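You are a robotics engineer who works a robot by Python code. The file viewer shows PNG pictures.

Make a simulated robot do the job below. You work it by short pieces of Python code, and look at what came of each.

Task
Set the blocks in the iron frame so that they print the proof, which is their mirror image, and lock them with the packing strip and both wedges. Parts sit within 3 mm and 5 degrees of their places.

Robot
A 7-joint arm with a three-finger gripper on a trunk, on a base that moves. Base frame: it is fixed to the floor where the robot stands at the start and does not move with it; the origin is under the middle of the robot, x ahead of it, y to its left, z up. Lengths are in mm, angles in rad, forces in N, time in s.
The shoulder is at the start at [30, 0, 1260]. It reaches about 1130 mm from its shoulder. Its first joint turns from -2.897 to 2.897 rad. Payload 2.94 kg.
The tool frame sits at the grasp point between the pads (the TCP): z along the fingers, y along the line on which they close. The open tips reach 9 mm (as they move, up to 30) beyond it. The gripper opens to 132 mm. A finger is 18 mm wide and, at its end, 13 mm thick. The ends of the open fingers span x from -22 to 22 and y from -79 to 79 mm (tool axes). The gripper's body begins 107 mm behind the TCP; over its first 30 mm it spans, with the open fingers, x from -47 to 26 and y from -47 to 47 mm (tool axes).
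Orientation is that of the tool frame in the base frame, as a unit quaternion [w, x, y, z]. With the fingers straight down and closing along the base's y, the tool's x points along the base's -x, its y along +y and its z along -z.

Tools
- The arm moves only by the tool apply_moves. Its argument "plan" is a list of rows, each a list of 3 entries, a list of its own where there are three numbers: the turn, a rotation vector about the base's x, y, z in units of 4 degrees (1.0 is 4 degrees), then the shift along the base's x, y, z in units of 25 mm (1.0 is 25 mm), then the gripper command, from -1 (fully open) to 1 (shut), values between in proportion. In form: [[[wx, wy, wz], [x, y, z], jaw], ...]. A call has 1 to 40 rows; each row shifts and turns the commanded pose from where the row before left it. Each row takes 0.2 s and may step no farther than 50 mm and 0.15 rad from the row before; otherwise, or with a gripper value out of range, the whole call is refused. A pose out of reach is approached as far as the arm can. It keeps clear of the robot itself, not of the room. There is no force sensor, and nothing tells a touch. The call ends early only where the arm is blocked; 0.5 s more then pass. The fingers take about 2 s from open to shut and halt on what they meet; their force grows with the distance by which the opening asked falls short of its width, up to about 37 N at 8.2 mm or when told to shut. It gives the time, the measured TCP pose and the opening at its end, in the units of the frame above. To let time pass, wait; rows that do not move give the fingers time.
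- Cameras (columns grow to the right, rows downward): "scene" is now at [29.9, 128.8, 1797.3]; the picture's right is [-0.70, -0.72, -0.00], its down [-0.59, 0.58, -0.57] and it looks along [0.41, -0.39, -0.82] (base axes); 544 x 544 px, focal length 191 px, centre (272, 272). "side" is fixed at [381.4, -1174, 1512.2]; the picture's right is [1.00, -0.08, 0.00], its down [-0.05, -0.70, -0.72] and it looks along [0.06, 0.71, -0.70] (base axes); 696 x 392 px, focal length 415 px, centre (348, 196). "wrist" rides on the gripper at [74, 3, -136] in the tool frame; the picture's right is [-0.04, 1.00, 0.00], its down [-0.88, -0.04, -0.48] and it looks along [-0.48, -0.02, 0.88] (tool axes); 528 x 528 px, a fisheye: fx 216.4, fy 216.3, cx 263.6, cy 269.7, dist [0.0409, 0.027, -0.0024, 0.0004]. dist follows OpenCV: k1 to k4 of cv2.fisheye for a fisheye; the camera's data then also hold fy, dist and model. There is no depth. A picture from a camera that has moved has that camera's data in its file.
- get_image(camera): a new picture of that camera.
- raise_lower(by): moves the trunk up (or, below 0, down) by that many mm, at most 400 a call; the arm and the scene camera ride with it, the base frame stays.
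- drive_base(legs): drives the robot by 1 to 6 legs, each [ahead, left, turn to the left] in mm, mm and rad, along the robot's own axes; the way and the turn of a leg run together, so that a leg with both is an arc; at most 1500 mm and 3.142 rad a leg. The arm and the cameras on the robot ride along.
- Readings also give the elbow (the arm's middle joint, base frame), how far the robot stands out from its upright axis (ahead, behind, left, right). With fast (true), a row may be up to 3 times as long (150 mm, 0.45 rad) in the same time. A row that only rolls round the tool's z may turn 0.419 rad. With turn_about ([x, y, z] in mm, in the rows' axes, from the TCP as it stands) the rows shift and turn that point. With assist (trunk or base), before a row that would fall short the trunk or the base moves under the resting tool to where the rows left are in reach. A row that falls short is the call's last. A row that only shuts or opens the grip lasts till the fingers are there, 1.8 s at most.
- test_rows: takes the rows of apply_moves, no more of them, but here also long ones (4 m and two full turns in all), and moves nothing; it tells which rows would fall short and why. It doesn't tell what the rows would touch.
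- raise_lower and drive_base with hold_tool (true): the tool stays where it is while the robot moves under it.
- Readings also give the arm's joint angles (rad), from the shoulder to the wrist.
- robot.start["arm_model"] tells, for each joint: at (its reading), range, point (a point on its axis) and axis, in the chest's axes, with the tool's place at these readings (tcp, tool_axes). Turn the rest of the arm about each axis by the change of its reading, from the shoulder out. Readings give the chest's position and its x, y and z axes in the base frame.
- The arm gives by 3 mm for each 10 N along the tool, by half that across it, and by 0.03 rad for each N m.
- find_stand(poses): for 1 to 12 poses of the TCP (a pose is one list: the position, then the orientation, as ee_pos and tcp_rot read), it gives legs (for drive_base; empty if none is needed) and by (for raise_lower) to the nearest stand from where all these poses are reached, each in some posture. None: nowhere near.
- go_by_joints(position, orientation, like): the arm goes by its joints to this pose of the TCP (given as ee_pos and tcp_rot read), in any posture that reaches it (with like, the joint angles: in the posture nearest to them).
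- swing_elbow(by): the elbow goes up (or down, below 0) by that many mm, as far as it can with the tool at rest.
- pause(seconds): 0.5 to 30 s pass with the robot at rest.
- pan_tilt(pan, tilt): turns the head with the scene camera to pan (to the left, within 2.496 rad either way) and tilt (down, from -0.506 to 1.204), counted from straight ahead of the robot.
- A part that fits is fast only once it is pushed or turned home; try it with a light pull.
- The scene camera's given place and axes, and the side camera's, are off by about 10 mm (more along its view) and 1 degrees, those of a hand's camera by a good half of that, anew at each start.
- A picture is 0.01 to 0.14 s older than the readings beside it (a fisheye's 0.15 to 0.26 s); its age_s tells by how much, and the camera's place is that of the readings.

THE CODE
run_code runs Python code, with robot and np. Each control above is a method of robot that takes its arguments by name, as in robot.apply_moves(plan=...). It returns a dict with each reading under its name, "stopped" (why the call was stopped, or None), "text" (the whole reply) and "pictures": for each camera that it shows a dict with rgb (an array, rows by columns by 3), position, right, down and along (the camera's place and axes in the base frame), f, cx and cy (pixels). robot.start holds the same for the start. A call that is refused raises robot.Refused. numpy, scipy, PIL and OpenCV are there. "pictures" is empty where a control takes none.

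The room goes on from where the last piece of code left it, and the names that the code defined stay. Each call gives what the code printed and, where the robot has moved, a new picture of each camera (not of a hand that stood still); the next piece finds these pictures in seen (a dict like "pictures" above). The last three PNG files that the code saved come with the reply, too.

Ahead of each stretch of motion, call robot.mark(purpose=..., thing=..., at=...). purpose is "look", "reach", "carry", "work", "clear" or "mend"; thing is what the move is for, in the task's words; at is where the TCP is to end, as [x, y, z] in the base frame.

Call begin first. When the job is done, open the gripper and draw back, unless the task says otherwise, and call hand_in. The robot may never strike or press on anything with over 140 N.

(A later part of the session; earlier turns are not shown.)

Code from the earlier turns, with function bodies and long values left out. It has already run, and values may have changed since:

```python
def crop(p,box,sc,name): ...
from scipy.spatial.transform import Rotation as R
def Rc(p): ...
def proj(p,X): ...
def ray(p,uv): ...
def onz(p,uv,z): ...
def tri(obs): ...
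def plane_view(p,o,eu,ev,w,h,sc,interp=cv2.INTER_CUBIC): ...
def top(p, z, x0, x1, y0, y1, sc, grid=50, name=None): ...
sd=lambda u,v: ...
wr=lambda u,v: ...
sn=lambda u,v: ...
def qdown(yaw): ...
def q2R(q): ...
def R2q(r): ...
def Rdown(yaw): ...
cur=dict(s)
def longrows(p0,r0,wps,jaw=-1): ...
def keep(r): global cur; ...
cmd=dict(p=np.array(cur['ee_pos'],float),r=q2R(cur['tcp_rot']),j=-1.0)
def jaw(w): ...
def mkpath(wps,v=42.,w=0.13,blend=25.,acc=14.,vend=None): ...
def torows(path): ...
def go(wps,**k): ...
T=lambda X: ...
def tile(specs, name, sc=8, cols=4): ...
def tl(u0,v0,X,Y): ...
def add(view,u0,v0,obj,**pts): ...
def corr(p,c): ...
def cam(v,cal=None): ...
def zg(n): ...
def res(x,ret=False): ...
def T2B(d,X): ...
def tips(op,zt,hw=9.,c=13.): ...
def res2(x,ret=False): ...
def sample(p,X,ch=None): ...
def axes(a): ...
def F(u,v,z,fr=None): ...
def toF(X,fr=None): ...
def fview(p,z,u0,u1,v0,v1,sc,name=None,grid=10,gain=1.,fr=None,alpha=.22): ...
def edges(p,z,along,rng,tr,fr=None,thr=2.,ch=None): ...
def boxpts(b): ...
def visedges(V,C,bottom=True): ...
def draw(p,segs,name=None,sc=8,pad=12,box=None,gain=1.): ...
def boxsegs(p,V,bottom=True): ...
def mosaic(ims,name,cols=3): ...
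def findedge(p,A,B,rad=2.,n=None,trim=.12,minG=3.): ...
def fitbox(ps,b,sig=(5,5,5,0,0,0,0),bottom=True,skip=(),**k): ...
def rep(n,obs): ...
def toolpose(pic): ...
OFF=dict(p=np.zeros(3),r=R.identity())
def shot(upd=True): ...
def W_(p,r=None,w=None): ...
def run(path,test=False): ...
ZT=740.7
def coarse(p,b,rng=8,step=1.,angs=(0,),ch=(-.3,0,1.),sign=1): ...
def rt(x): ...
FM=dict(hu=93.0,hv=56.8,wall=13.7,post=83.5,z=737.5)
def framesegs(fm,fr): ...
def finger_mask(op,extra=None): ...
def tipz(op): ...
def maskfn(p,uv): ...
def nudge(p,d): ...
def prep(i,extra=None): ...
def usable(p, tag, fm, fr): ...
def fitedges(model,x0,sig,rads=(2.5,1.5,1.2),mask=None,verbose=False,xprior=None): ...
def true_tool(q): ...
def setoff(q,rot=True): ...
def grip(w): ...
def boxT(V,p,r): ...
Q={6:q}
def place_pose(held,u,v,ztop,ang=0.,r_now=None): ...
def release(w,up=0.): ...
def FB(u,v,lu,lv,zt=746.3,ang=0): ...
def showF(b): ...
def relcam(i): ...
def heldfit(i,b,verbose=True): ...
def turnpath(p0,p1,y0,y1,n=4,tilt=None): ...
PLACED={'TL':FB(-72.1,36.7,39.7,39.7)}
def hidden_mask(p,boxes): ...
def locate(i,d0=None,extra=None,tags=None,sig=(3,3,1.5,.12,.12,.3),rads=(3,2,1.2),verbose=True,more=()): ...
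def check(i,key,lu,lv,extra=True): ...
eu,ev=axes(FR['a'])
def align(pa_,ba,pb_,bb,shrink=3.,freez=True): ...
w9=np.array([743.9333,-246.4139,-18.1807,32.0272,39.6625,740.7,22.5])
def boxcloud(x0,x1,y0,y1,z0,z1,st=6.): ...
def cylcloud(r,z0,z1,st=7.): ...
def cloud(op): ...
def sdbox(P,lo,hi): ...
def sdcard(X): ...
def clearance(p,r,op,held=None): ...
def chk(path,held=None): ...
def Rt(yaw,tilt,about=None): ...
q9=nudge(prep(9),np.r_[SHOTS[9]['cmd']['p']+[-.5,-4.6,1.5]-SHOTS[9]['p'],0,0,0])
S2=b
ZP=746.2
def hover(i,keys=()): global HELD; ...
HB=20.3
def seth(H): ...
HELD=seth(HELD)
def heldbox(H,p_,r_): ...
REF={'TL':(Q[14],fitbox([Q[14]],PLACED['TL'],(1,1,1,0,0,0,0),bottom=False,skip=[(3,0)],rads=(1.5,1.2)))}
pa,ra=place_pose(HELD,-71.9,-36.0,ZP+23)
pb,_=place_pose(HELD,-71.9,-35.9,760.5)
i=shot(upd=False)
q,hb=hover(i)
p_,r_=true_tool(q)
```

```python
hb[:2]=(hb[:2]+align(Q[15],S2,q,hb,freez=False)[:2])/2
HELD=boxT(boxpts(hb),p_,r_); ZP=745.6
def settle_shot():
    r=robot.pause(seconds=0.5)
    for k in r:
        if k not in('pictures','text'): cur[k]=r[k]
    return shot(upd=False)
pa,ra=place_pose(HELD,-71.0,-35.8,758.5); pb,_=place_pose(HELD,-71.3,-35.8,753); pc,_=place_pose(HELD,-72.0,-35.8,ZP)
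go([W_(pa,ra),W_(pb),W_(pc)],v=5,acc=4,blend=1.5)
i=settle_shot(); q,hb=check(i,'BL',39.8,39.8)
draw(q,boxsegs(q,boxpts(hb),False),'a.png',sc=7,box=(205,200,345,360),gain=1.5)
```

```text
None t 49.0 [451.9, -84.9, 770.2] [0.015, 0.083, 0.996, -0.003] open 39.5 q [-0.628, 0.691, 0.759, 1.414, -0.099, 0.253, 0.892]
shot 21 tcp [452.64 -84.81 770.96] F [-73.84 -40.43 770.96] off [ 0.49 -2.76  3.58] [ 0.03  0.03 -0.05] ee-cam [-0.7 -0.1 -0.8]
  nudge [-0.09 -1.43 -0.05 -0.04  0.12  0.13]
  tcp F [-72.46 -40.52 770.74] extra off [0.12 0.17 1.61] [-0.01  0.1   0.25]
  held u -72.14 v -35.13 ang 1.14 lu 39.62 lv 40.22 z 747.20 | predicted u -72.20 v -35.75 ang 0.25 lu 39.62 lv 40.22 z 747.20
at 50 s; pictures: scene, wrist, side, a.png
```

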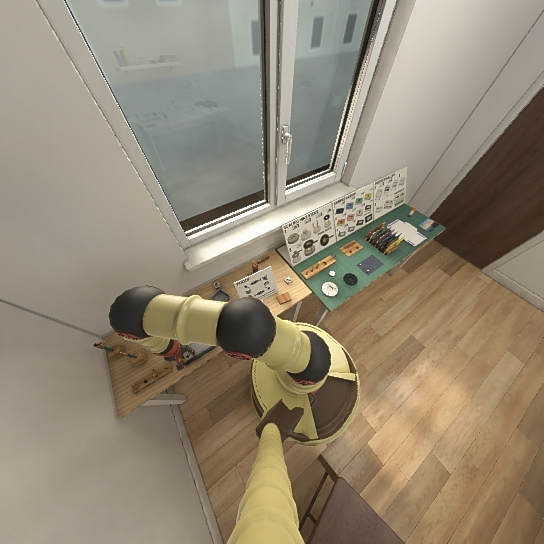

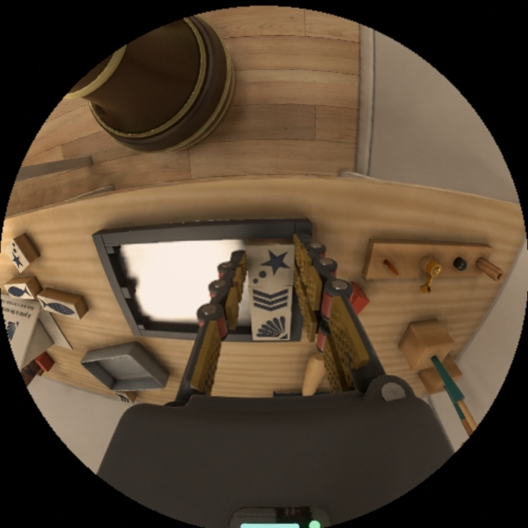

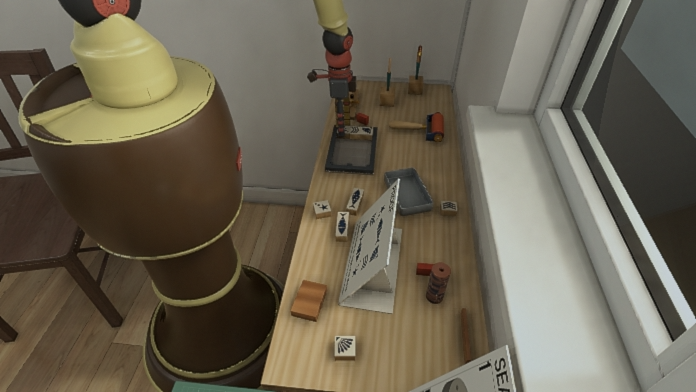

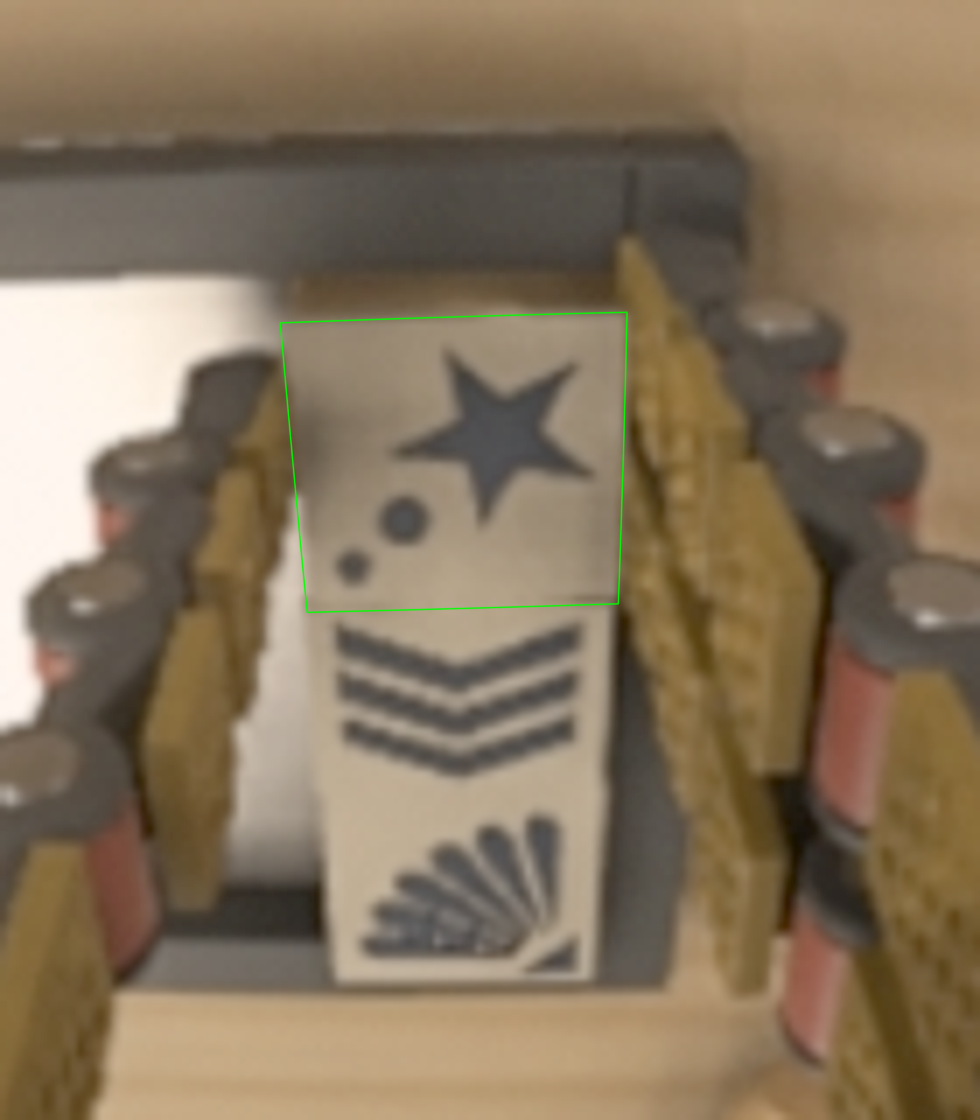

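```python
robot.mark(purpose='clear',thing='star block',at=[float(v) for v in F(-72,-40,800)])
release(50,1.3)
i=shot(upd=False); q,x=locate(i,extra=HELD,verbose=False); q['mask']=None
b=align(Q[15],S2,q,FB(-72.1,-35.5,39.62,40.22,746.3),freez=False); print('BL',showF(b)); PLACED['BL']=FB(*toF(np.r_[b[:2],0])[:2],39.9,39.9,746.)
REF['BL']=(q,b)
print('TL',showF(align(*REF['TL'],q,REF['TL'][1],freez=False)),'WL',showF(align(q9,w9,q,FB(-71.9,1,39.66,32.03,746.3,180),freez=False)))
q15=Q[15]; WB=np.array([703.5,-441.2,-11.2,39.8,31.9,ZT,HB])
for t in (6,8,10,12):
    rg=Rt(WB[2],t); g=np.array([WB[0],WB[1],ZT])-rg.apply([-3,0,20.5])
    print(t,toF(g).round(1),{k:round(float(v),1) for k,v in clearance(g,rg,46).items()},{k:round(float(v),1) for k,v in clearance(g+[0,0,22]-10*ev,rg,46).items()})
```

```text
None t 50.4 [452.3, -84.7, 769.7] [0.015, 0.083, 0.996, -0.002] open 49.8 q [-0.628, 0.693, 0.757, 1.414, -0.093, 0.255, 0.883]
shot 22 tcp [451.59 -83.96 768.9 ] F [-74.48 -41.62 768.9 ] off [-0.57 -1.91  0.22] [0.11 0.28 0.09] ee-cam [ 0.7 -0.7  0.8]
  nudge [ 0.92 -2.29  1.88 -0.04  0.03  0.  ]
BL u -72.16 v -35.23 ang 0.26 lu 39.62 lv 40.22 z 746.30
TL u -72.35 v 37.74 ang 0.20 lu 39.90 lv 39.90 z 746.00 WL u -71.88 v 1.90 ang 180.05 lu 39.66 lv 32.03 z 746.30
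6 [229.5 267.4 760.8] {'sill': 1.3, 'wall': 34.9, 'card': 58.9, 'cyl': 196.8, 'poster': 428.4, 'low': 728.6} {'sill': 5.8, 'wall': 44.9, 'card': 57.6, 'cyl': 196.0, 'poster': 428.4, 'low': 750.6}
8 [229.5 266.7 760.6] {'sill': 8.7, 'wall': 39.5, 'card': 56.8, 'cyl': 196.5, 'poster': 428.5, 'low': 727.8} {'sill': 10.5, 'wall': 49.5, 'card': 56.1, 'cyl': 195.9, 'poster': 428.5, 'low': 749.8}
10 [229.5 266.  760.4] {'sill': 14.3, 'wall': 44.1, 'card': 55.3, 'cyl': 196.3, 'poster': 428.5, 'low': 726.9} {'sill': 12.7, 'wall': 54.1, 'card': 54.9, 'cyl': 195.8, 'poster': 428.5, 'low': 748.9}
12 [229.4 265.3 760.1] {'sill': 20.5, 'wall': 44.2, 'card': 54.4, 'cyl': 196.1, 'poster': 428.5, 'low': 726.1} {'sill': 17.1, 'wall': 54.2, 'card': 54.1, 'cyl': 195.7, 'poster': 428.5, 'low': 748.1}
at 50 s; pictures: scene, wrist, side
```

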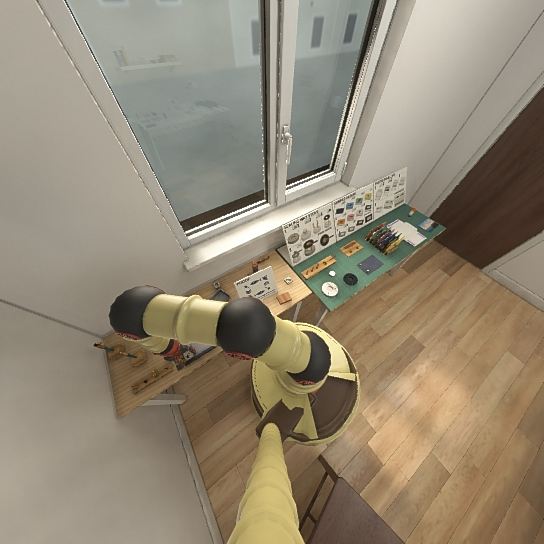

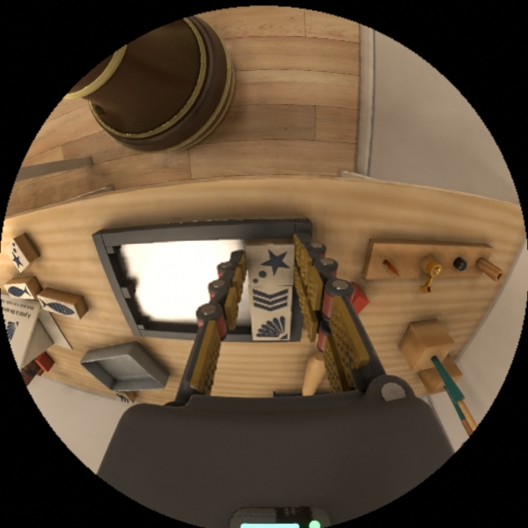

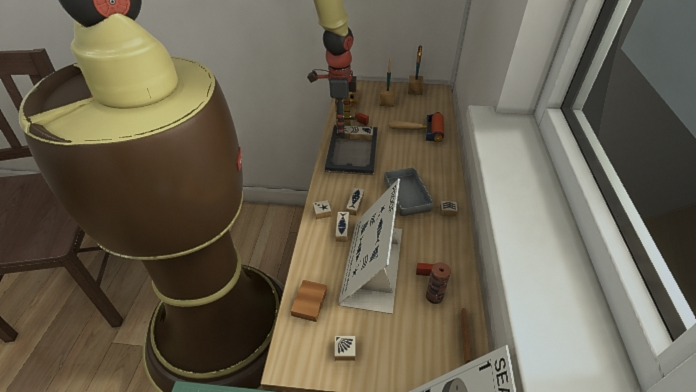

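```python
ZP=746.6
PLACED={'TL':FB(-72.3,37.2,39.9,39.9,ZP),'WL':FB(-71.9,1.35,39.8,31.9,ZP),'BL':FB(-72.15,-35.4,39.9,39.9,ZP)}
here=cmd['p']+OFF['p']; OFF['p']=np.array([0,-4.,1.8]); OFF['r']=R.identity()
rg=Rt(WB[2],10); g=np.array([WB[0],WB[1],ZT])-rg.apply([-2,0,20.5]); pre=g+[0,0,26]-9*ev
path=mkpath([W_(np.r_[here[:2],805]),W_(F(215,236,808),rg,46),W_(pre)],v=45,blend=22); chk(path)
robot.mark(purpose='reach',thing='chevron block',at=[float(v) for v in g])
run(path)
i=settle_shot(); q=relcam(i); Q[i]=q; q['mask']=None
b=fitbox([q],coarse(q,WB),(5,5,5,2,2,0,0),bottom=False,rads=(1.5,1.2),verbose=True); print(b); setoff(q)
draw(q,boxsegs(q,boxpts(b)),'a.png',sc=5,box=(130,150,380,340),gain=1.5)
```

```text
14 rows {'sill': (8.2, 13), 'wall': (52.2, 13), 'card': (55.9, 13), 'cyl': (195.9, 13), 'poster': (428.5, 13), 'low': (747.2, 0)}
None t 54.2 [688.0, -436.9, 786.1] [0.086, 0.099, 0.991, -0.008] open 60.2 q [0.058, 0.853, 0.595, 1.216, -0.07, 0.298, 0.206]
shot 23 tcp [ 688.52 -437.03  786.01] F [228.2  257.   786.01] off [-0.72 -2.58  1.27] [ 0.13  0.06 -0.11] ee-cam [-0.8 -0.2  0.1]
   edges 14:-0.03 12:0.01 14:-0.01 14:0.01
[ 704.4686 -441.4219  -10.6304   40.7262   31.582   740.7      20.3   ]
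true tcp [ 689.23 -438.45  786.54] F [229.46 257.97 786.54] off [ 0.  -4.   1.8] [ 0.13  0.06 -0.11]
at 55 s; pictures: scene, wrist, side, a.png
```

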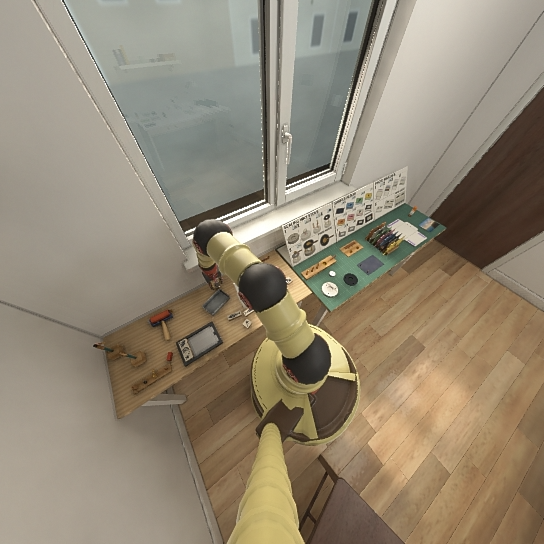

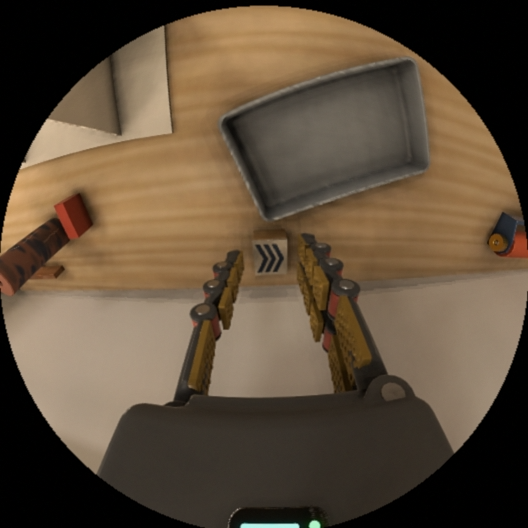

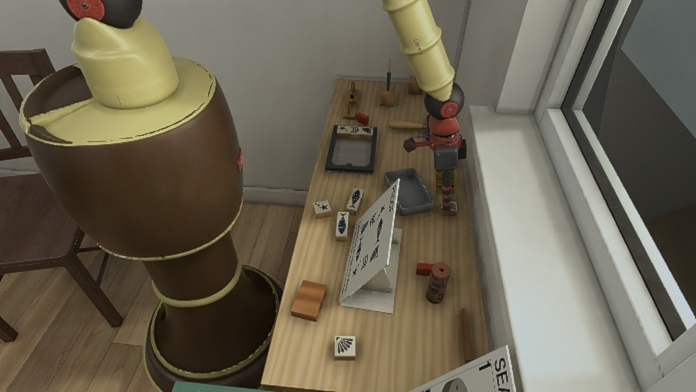

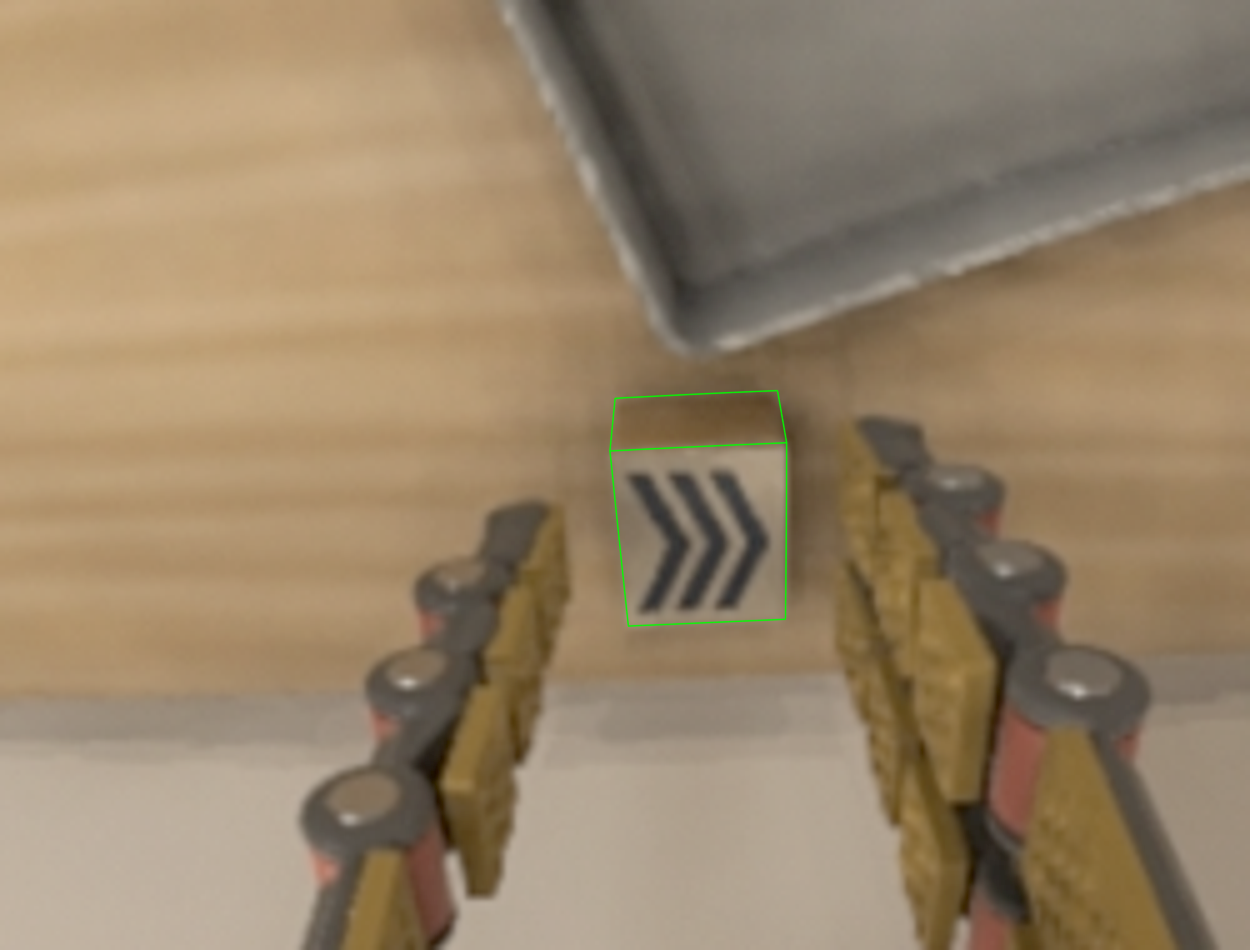

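```python
_mk=mkpath
def mkpath(wps,**k):
    out=_mk(wps,**k); j0=cmd['j']; js=[a[2] for a in wps if len(a)>2 and a[2] is not None]
    if js:   # one clean order, given where the ramp began
        out=[(p,r,j0 if abs(j-j0)<1e-6 else js[-1]) for p,r,j in out]
    return out
WB=b; WB[3:5]=39.8,31.9; REF['wB']=(q,WB.copy())
rg=Rt(b[2],10); g=np.array([b[0],b[1],ZT])-rg.apply([-2,0,20.5])
path=mkpath([W_(g+[0,0,10]-1.5*ev,rg),W_(g)],v=12,acc=8,blend=4); chk(path); run(path); grip(28)
i=shot(upd=False); HELD,q,bb=heldfit(i,WB)
assert 30.5<cur['opening']<33.5
here=cmd['p']+OFF['p']
OFF['p']=np.array([0,-4.3,1.7])
pa,ra=place_pose(HELD,50.2,0,ZP+6,r_now=R.from_euler('z',90,degrees=True)*OFF['r']*cmd['r'])
path=mkpath([W_(here+[0,0,18]-5*ev),W_(F(222,240,812)),W_(F(150,150,818),Rt(15,10)),W_(F(100,70,812),Rt(50,10)),W_(np.r_[pa[:2],803],ra),W_(pa)],v=42,w=.145,blend=18); chk(path,HELD)
robot.mark(purpose='carry',thing='chevron block',at=[float(v) for v in pa-[0,0,6]])
run(path)
i=settle_shot(); q,hb=hover(i,['TL','BL'])
p_,r_=true_tool(q)
print('held by pattern',showF(align(*REF['wB'],q,heldbox(HELD,p_,r_),freez=False)))
```

```text
4 rows {'sill': (9.7, 0), 'wall': (42.3, 3), 'card': (54.4, 3), 'cyl': (196.0, 0), 'poster': (428.3, 0), 'low': (727.1, 3)}
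None t 56.1 [697.5, -439.6, 760.2] [0.087, 0.093, 0.992, -0.008] open 46.4 q [0.061, 0.927, 0.581, 1.157, -0.073, 0.298, 0.194]
None t 57.1 [697.8, -439.9, 760.4] [0.086, 0.093, 0.992, -0.008] open 31.7 q [0.061, 0.927, 0.581, 1.155, -0.073, 0.3, 0.194]
shot 24 tcp [ 699.61 -439.78  760.97] F [228.83 268.42 760.97] off [ 0.58 -3.38  2.23] [ 0.12  0.04 -0.1 ] ee-cam [-1.8 -0.1 -0.6]
   edges 13:0.01 4:-0.48 13:0.01 14:-0.11
in hand [-0.87 -0.29 20.3 ] yaw -179.21
16 rows {'sill': (9.4, 1), 'wall': (44.5, 0), 'card': (54.2, 0), 'cyl': (196.0, 0), 'poster': (428.3, 0), 'low': (727.8, 0)}
None t 60.7 [466.3, -215.9, 770.8] [0.067, -0.641, 0.762, 0.056] open 31.7 q [-0.286, 0.33, 1.337, 1.166, 0.607, 0.276, -1.696]
shot 25 tcp [ 466.46 -216.77  771.74] F [ 53.22  -2.24 771.74] off [-1.71 -2.59  1.  ] [0.01 0.16 0.03] ee-cam [-0.6  0.9 -0.7]
  nudge [ 1.42 -2.73  0.55 -0.   -0.02  0.17]
true tcp [ 467.63 -219.46  772.29] F [ 55.65  -0.6  772.29] off [-0.55 -5.28  1.55] [0.01 0.14 0.2 ]
   edges 2:-0.34 - 4:-0.12 3:0.05
  TL u -72.54 v 37.96 ang 0.08 lu 39.90 lv 39.90 z 746.60 | was u -72.30 v 37.20 ang 0.00 lu 39.90 lv 39.90 z 746.60
   edges 3:-0.21 3:-0.01 5:-0.18 -
  BL u -71.55 v -35.76 ang 0.14 lu 39.90 lv 39.90 z 746.60 | was u -72.15 v -35.40 ang 0.00 lu 39.90 lv 39.90 z 746.60
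   edges 13:0.17 4:-0.92 15:0.13 16:-0.14
  held u 51.39 v -0.49 ang 90.37 lu 31.90 lv 39.80 z 752.44 | predicted u 51.31 v -0.40 ang 90.31 lu 31.90 lv 39.80 z 752.44
  tilt of held [ 0.03 -0.07 -0.03  0.07]
held by pattern u 50.78 v -0.72 ang 90.98 lu 31.90 lv 39.80 z 752.44
at 61 s; pictures: scene, wrist, side, a.png
```

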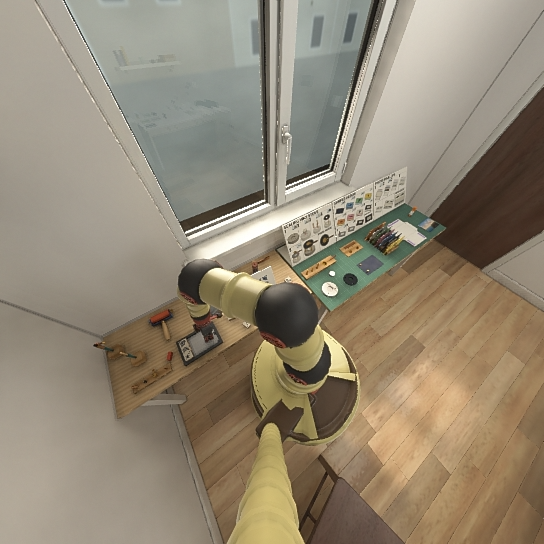

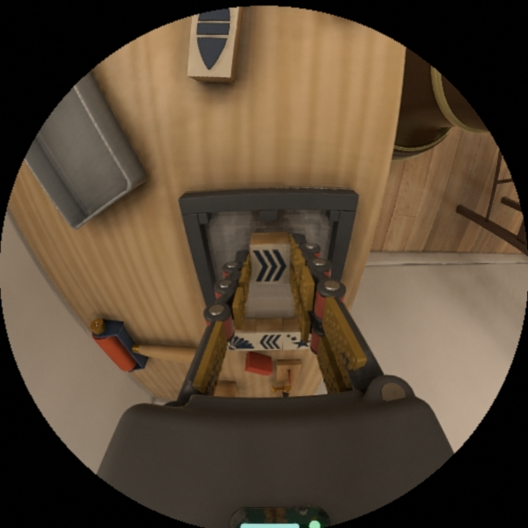

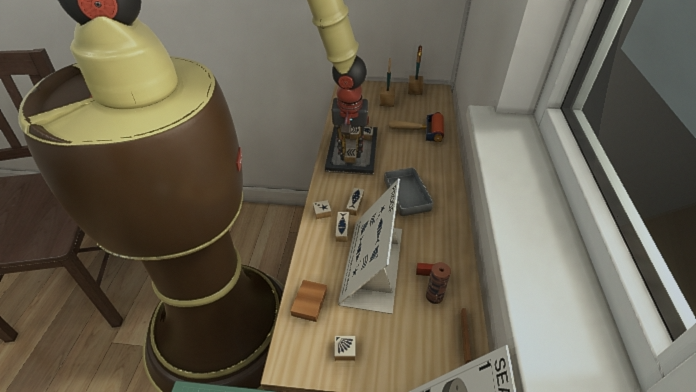

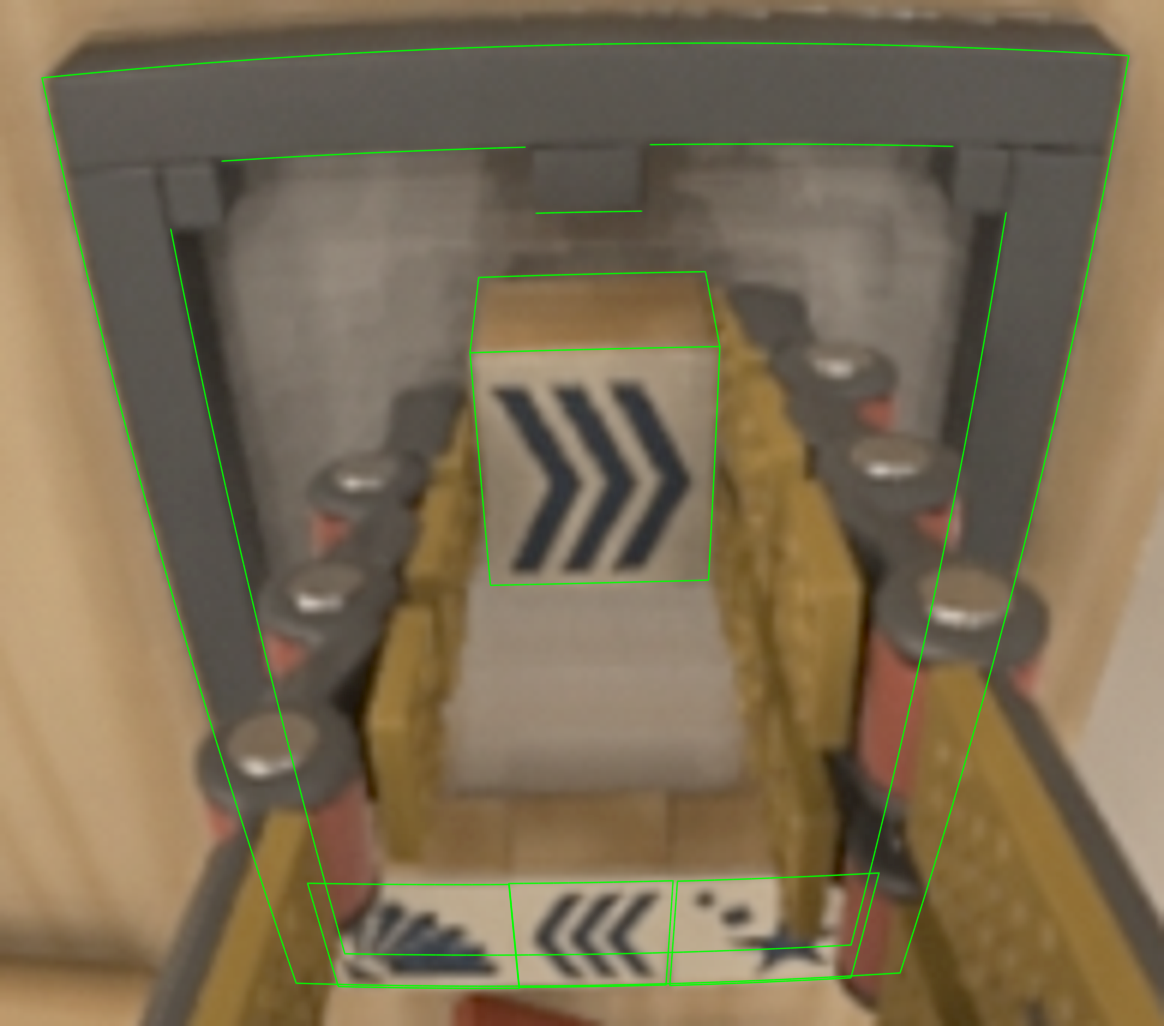

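```python
hb[:2]=hb[:2]*.6+align(*REF['wB'],q,hb,freez=False)[:2]*.4; hb[2]+=.1
HELD=boxT(boxpts(hb),p_,r_)
pa,ra=place_pose(HELD,50.3,-0.1,ZP+2); pc,_=place_pose(HELD,50.3,-0.1,ZP-.3)
go([W_(pa,ra),W_(pc)],v=4,acc=4,blend=1)
robot.mark(purpose='clear',thing='chevron block',at=[float(v) for v in pc+[0,0,35]])
release(42)
i=settle_shot(); q,hb=check(i,'WR',39.8,31.9); q['mask']=None
b=fitbox([q],FB(50.3,-.1,39.8,31.9,ZP),(2,2,2,0,0,0,0),bottom=False,rads=(1.5,1.2),verbose=True); print('WR',showF(b)); PLACED['WR']=b; REF['WR']=(q,b.copy())
draw(q,boxsegs(q,boxpts(b),False),'a.png',sc=7,box=(200,190,345,320),gain=1.5)
for k in (21,):
    qq=dict(Q[k]); qq['mask']=None
    for nm,b0 in dict(star1=[375.1,-416.9,9.6,39.8,39.8,ZT,HB],fish2=[463.9,-395,70.3,79.8,27.8,ZT,HB]).items():
        print(nm,fitbox([qq],coarse(qq,b0),(5,5,5,0,0,0,0),bottom=False,rads=(1.5,1.2)))
```

```text
None t 62.0 [467.3, -216.1, 766.6] [0.066, -0.639, 0.765, 0.056] open 31.7 q [-0.288, 0.346, 1.337, 1.154, 0.613, 0.271, -1.691]
None t 63.0 [466.5, -214.9, 765.2] [0.066, -0.638, 0.766, 0.055] open 41.9 q [-0.29, 0.349, 1.335, 1.152, 0.611, 0.271, -1.688]
shot 26 tcp [ 466.67 -215.62  765.88] F [ 52.06  -2.25 765.88] off [-2.1  -2.2   1.28] [0.01 0.05 0.04] ee-cam [-0.1  0.7 -0.7]
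  nudge [ 1.87 -3.1   0.24 -0.02 -0.02  0.12]
  tcp F [ 54.8    0.01 766.09] extra off [ 0.16 -0.03 -0.06] [-0.02 -0.11 -0.05]
  held u 49.20 v 0.03 ang 90.17 lu 31.90 lv 39.80 z 746.24 | predicted u 50.30 v 0.10 ang 89.95 lu 31.90 lv 39.80 z 746.24
   edges 16:0.07 15:0.11 13:0.15 15:0.10
WR u 49.46 v 0.03 ang 0.22 lu 39.80 lv 31.90 z 746.60
star1 [ 375.9967 -416.4616    9.7101   39.8      39.8     740.7      20.3   ]
fish2 [ 464.4447 -394.9882   70.6355   79.8      27.8     740.7      20.3   ]
at 64 s; pictures: scene, wrist, side, a.png
```

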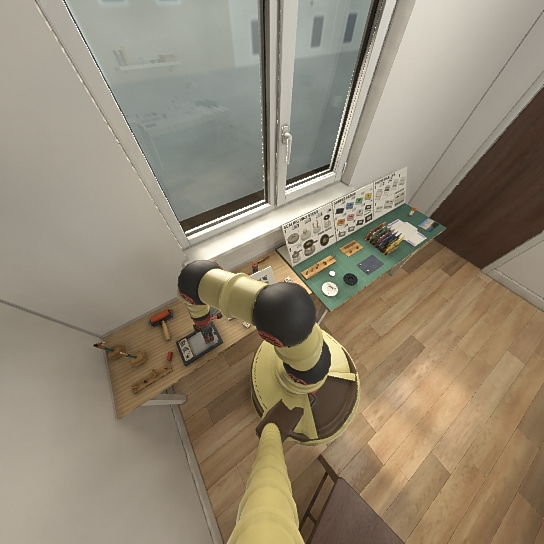

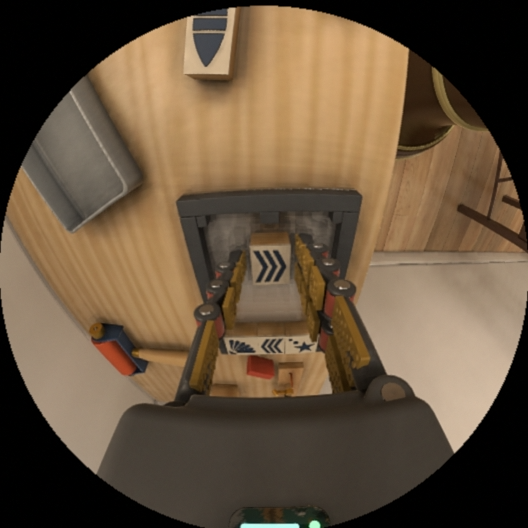

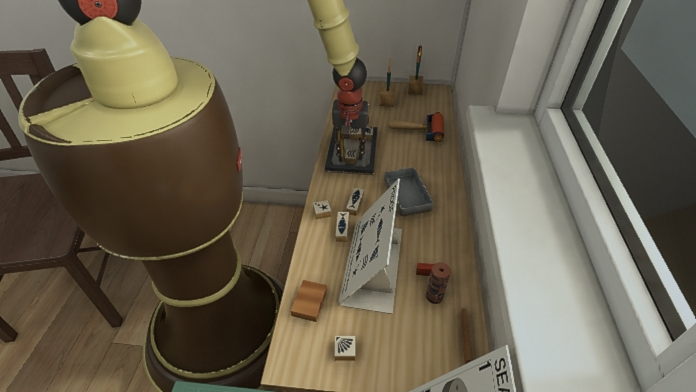

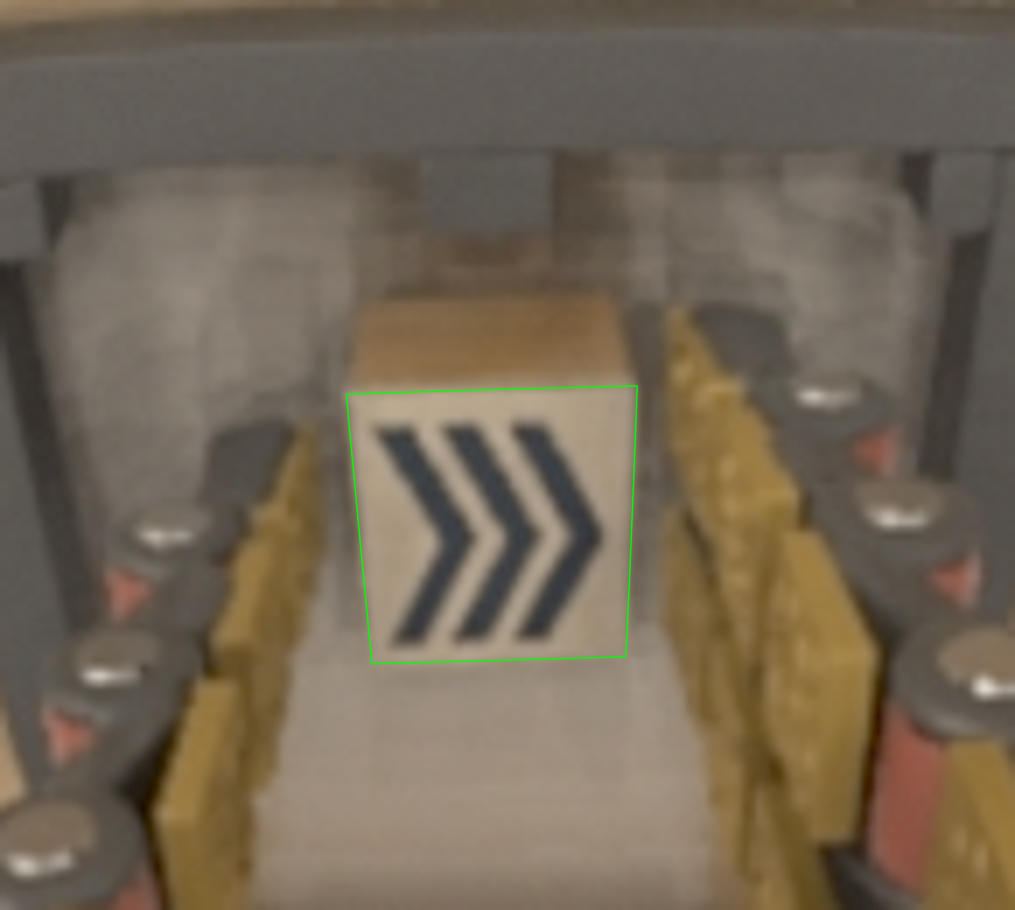

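```python
S1=np.array([375.5,-416.7,9.6,39.8,39.8,ZT,HB])
here=cmd['p']+OFF['p']; OFF['p']=np.array([0,-4.,1.8]); OFF['r']=R.identity()
def grasp_pose(b,yaw,xoff,zin,tilt=0,ztop=None):
    rg=Rt(yaw,tilt); return np.array([b[0],b[1],b[5] if ztop is None else ztop])-rg.apply([xoff,0,zin]),rg
g,rg=grasp_pose(S1,S1[2],4.5,24); pre=g+[0,0,22]
path=mkpath([W_(here+[0,0,30]),W_(np.r_[here[:2]*.9+g[:2]*.1,803],Rt(70,8),54),W_(np.r_[g[:2],803],rg),W_(pre)],v=42,w=.145,blend=16); chk(path)
robot.mark(purpose='reach',thing='star block',at=[float(v) for v in g])
run(path)
def look(b0,**k):
    i=settle_shot(); q=relcam(i); Q[i]=q; q['mask']=None
    b=fitbox([q],coarse(q,b0,**k),(5,5,5,2,2,0,0),bottom=False,rads=(1.5,1.2),verbose=True); print(b); setoff(q)
    draw(q,boxsegs(q,boxpts(b)),'a.png',sc=5,box=(130,150,400,340),gain=1.3); return q,b
q,b=look(S1)
```

```text
13 rows {'sill': (237.9, 0), 'wall': (287.7, 1), 'card': (74.3, 12), 'cyl': (287.0, 12), 'poster': (431.7, 12), 'low': (740.4, 0)}
None t 66.7 [377.3, -413.7, 786.6] [-0.002, -0.085, 0.996, -0.001] open 54.0 q [0.059, 0.415, 0.99, 1.737, 0.607, -0.002, -0.838]
shot 27 tcp [ 378.84 -413.    786.75] F [262.36 -51.72 786.75] off [-1.09 -1.05  1.85] [-0.09  0.27  0.25] ee-cam [-1.4 -0.7 -0.2]
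   edges 15:0.08 16:0.03 15:0.00 17:-0.00
[ 375.3224 -417.5341    9.8036   39.4863   39.407   740.7      20.3   ]
true tcp [ 379.94 -415.95  786.7 ] F [265.05 -50.1  786.7 ] off [ 0.  -4.   1.8] [-0.09  0.27  0.25]
at 67 s; pictures: scene, wrist, side, a.png
```

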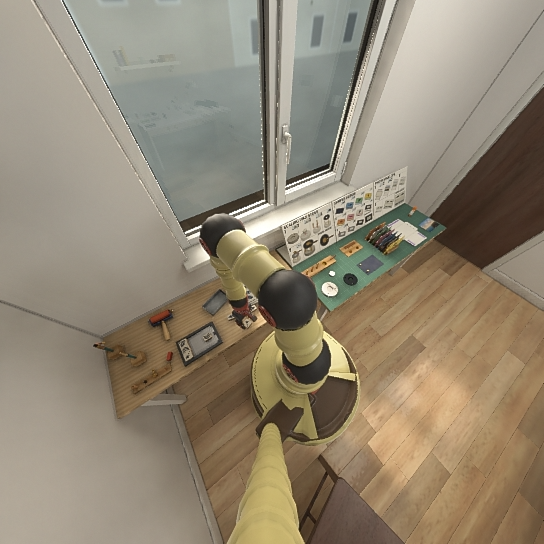

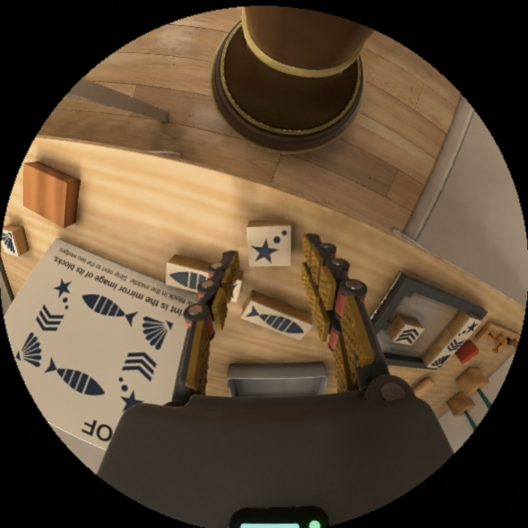

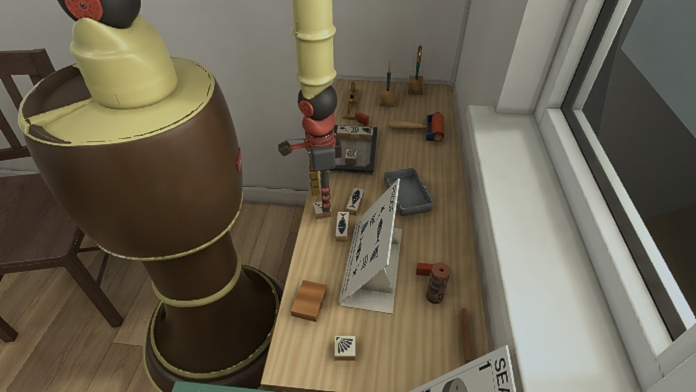

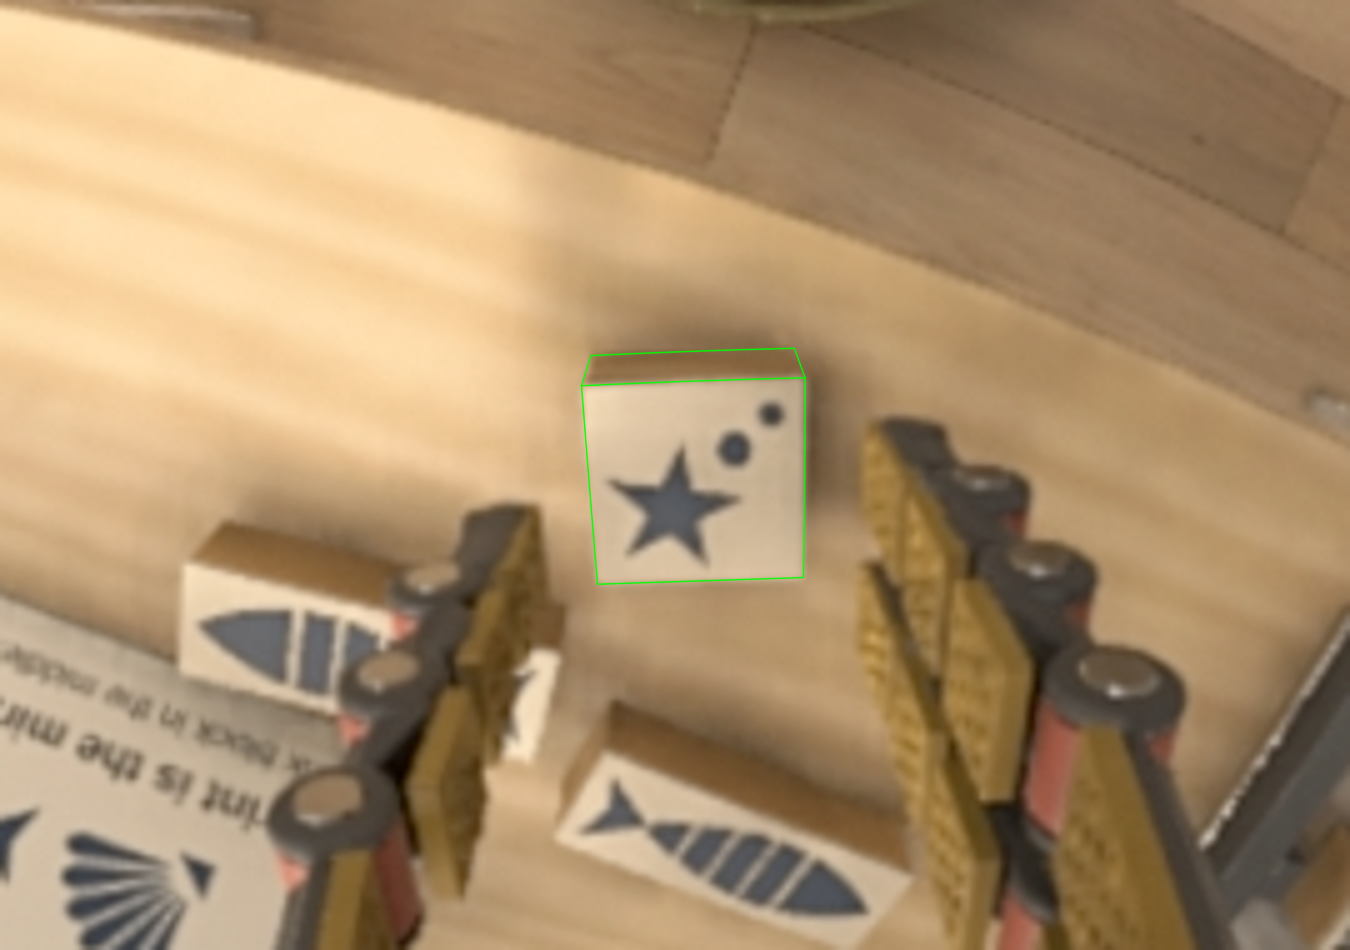

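```python
FM['hv']=57.0; FM['wall']=13.55
def pick(b,yaw,xoff,zin,wid,tilt=0,squeeze=3.7,key=None):
    global HELD
    g,rg=grasp_pose(b,yaw,xoff,zin,tilt)
    path=mkpath([W_(g+[0,0,9],rg),W_(g)],v=12,acc=8,blend=4); chk(path); run(path); grip(wid-squeeze)
    i=shot(upd=False); HELD,q,bb=heldfit(i,b)
    assert abs(cur['opening']-wid)<1.6
    return cmd['p']+OFF['p']
S1=b.copy(); S1[3:5]=39.8; REF['s1']=(q,S1.copy())
here=pick(S1,S1[2],4.5,24,39.7)
OFF['p']=np.array([-.2,-4.6,1.7]); OFF['r']=R.identity()
pa,ra=place_pose(HELD,50.3,37.0,ZP+HB+3,r_now=Rdown(-10.75))
path=mkpath([W_(np.r_[here[:2],803]),W_(np.r_[pa[:2],808],ra),W_(pa)],v=42,blend=18); chk(path,HELD)
robot.mark(purpose='carry',thing='star block',at=[float(v) for v in pa-[0,0,HB+3]])
run(path)
i=settle_shot(); q,hb=hover(i,['WR','WL'])
p_,r_=true_tool(q)
hp=align(*REF['s1'],q,heldbox(HELD,p_,r_),freez=False); print('held by pattern',showF(hp))
```

```text
3 rows {'sill': (281.9, 0), 'wall': (335.9, 0), 'card': (63.2, 2), 'cyl': (286.4, 1), 'poster': (430.9, 1), 'low': (735.0, 2)}
None t 68.0 [378.9, -415.3, 762.7] [0.0, -0.08, 0.997, 0.003] open 54.0 q [0.066, 0.405, 1.108, 1.618, 0.606, 0.009, -0.834]
None t 69.8 [378.9, -415.2, 763.0] [0.002, -0.082, 0.997, -0.002] open 39.3 q [0.059, 0.412, 1.096, 1.628, 0.607, -0.005, -0.831]
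shot 28 tcp [ 377.74 -414.81  764.93] F [264.34 -52.46 764.93] off [-2.01 -2.04  2.03] [-0.31  0.06 -0.2 ] ee-cam [ 1.2 -0.4 -1.9]
   edges 17:0.25 18:0.01 15:0.15 20:-0.01
in hand [ 5.09 -0.31 23.99] yaw 179.17
10 rows {'sill': (202.9, 9), 'wall': (249.0, 9), 'card': (63.5, 0), 'cyl': (289.0, 0), 'poster': (433.8, 0), 'low': (727.7, 0)}
None t 73.1 [509.3, -219.5, 792.1] [0.003, 0.1, 0.995, -0.002] open 39.3 q [-0.34, 0.506, 0.923, 1.358, -0.019, 0.347, 0.56]
shot 29 tcp [ 509.43 -219.98  791.96] F [ 48.36  40.57 791.96] off [-1.33 -2.76 -0.24] [-0.11 -0.08  0.05] ee-cam [-0.2  0.3  0. ]
  nudge [ 1.14 -0.97  1.05 -0.05 -0.04  0.05]
true tcp [ 510.67 -221.    793.07] F [ 49.14  41.98 793.07] off [-0.09 -3.78  0.87] [-0.16 -0.11  0.09]
   edges 14:-0.07 10:0.03 14:-0.03 19:0.02
  WR u 48.54 v -0.11 ang 0.54 lu 39.80 lv 31.90 z 746.60 | was u 49.46 v 0.03 ang 0.22 lu 39.80 lv 31.90 z 746.60
   edges 13:-0.10 10:-0.07 13:-0.00 13:-0.02
  WL u -71.68 v 1.58 ang 0.26 lu 39.80 lv 31.90 z 746.60 | was u -71.90 v 1.35 ang 0.00 lu 39.80 lv 31.90 z 746.60
   edges 15:0.54 16:-0.25 16:0.17 20:-0.06
  held u 49.48 v 36.89 ang 0.37 lu 39.80 lv 39.80 z 769.06 | predicted u 49.54 v 37.01 ang 0.09 lu 39.80 lv 39.80 z 769.06
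  tilt of held [-0.   0.1  0.  -0.1]
held by pattern u 49.49 v 36.99 ang -0.41 lu 39.80 lv 39.80 z 769.06
at 74 s; pictures: scene, wrist, side, a.png
```

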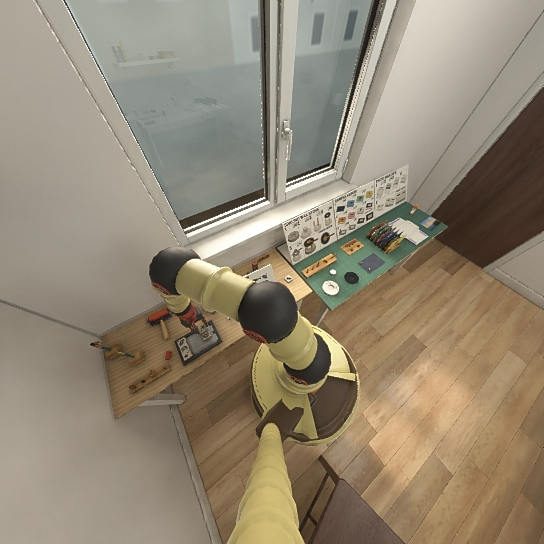

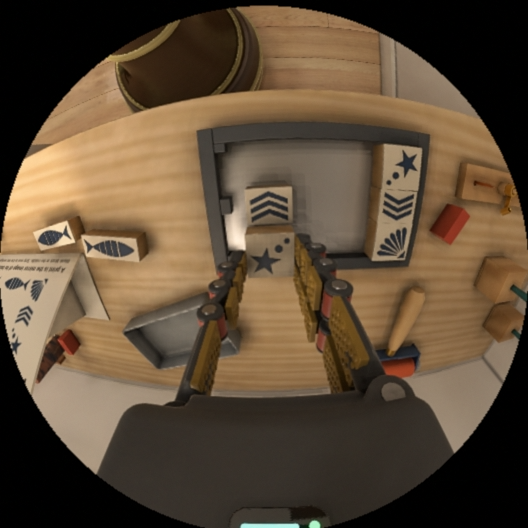

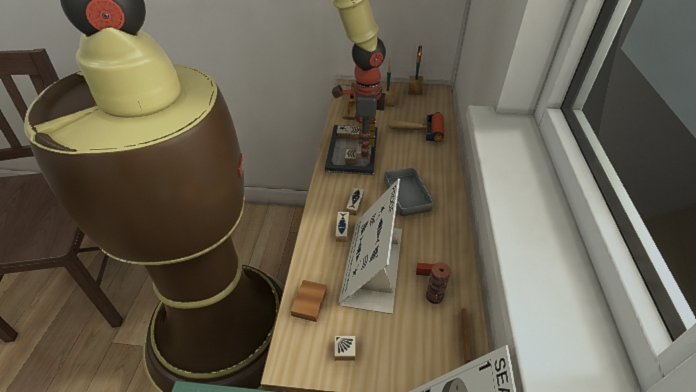

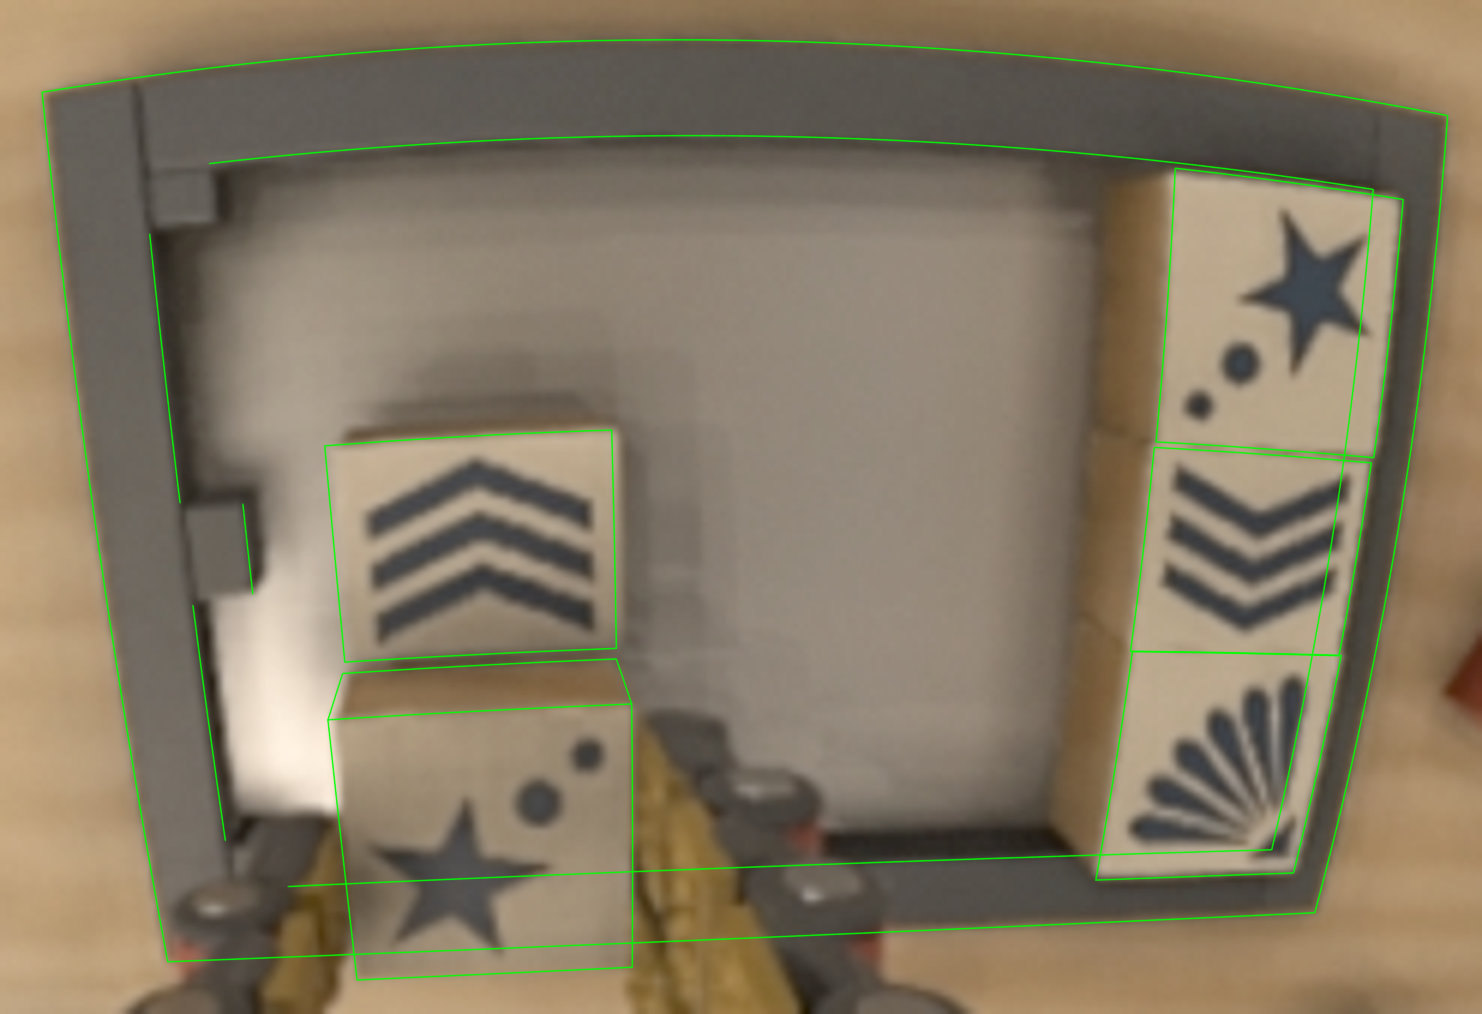

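```python
PLACED['WR']=FB(48.6,-0.05,39.8,31.9,ZP,0.4)
def blendheld(hb,hp):
    h=hb.copy(); h[:2]=(hb[:2]+hp[:2])/2; h[2]=hb[2]+((hp[2]-hb[2]+45)%90-45)/2; return h
HELD=boxT(boxpts(blendheld(hb,hp)),p_,r_)
def insert(stages,v=6):
    w=[]
    for u,vv,z in stages:
        p,r=place_pose(HELD,u,vv,z); w.append(W_(p,r))
    path=mkpath(w,v=v,acc=4,blend=1.2); run(path)
insert([(50.2,36.9,ZP+HB-1),(50.3,36.7,ZP+HB-4),(50.3,35.9,ZP+12.5),(50.3,35.9,ZP+7),(50.3,36.7,ZP+1.5),(50.3,36.7,ZP-.2)],v=5)
i=settle_shot(); q,hb=check(i,'TR',39.8,39.8)
draw(q,boxsegs(q,boxpts(hb),False),'a.png',sc=7,box=(200,170,345,310),gain=1.4)
```

```text
None t 75.0 [507.0, -219.6, 769.8] [0.003, 0.1, 0.995, -0.002] open 39.3 q [-0.34, 0.553, 0.932, 1.33, -0.021, 0.321, 0.56]
shot 30 tcp [ 508.52 -219.67  769.29] F [ 48.23  39.62 769.29] off [-1.85 -1.7  -0.25] [-0.06 -0.03  0.03] ee-cam [-1.4  0.1  0.4]
  nudge [ 0.63 -1.34  1.67 -0.2  -0.04  0.12]
  tcp F [ 49.72  40.66 771.07] extra off [-1.01  0.43  0.66] [-0.11  0.05  0.06]
  held u 50.04 v 36.04 ang 0.26 lu 39.80 lv 39.80 z 747.06 | predicted u 50.12 v 35.62 ang 0.06 lu 39.80 lv 39.80 z 747.06
at 76 s; pictures: scene, wrist, side, a.png
```

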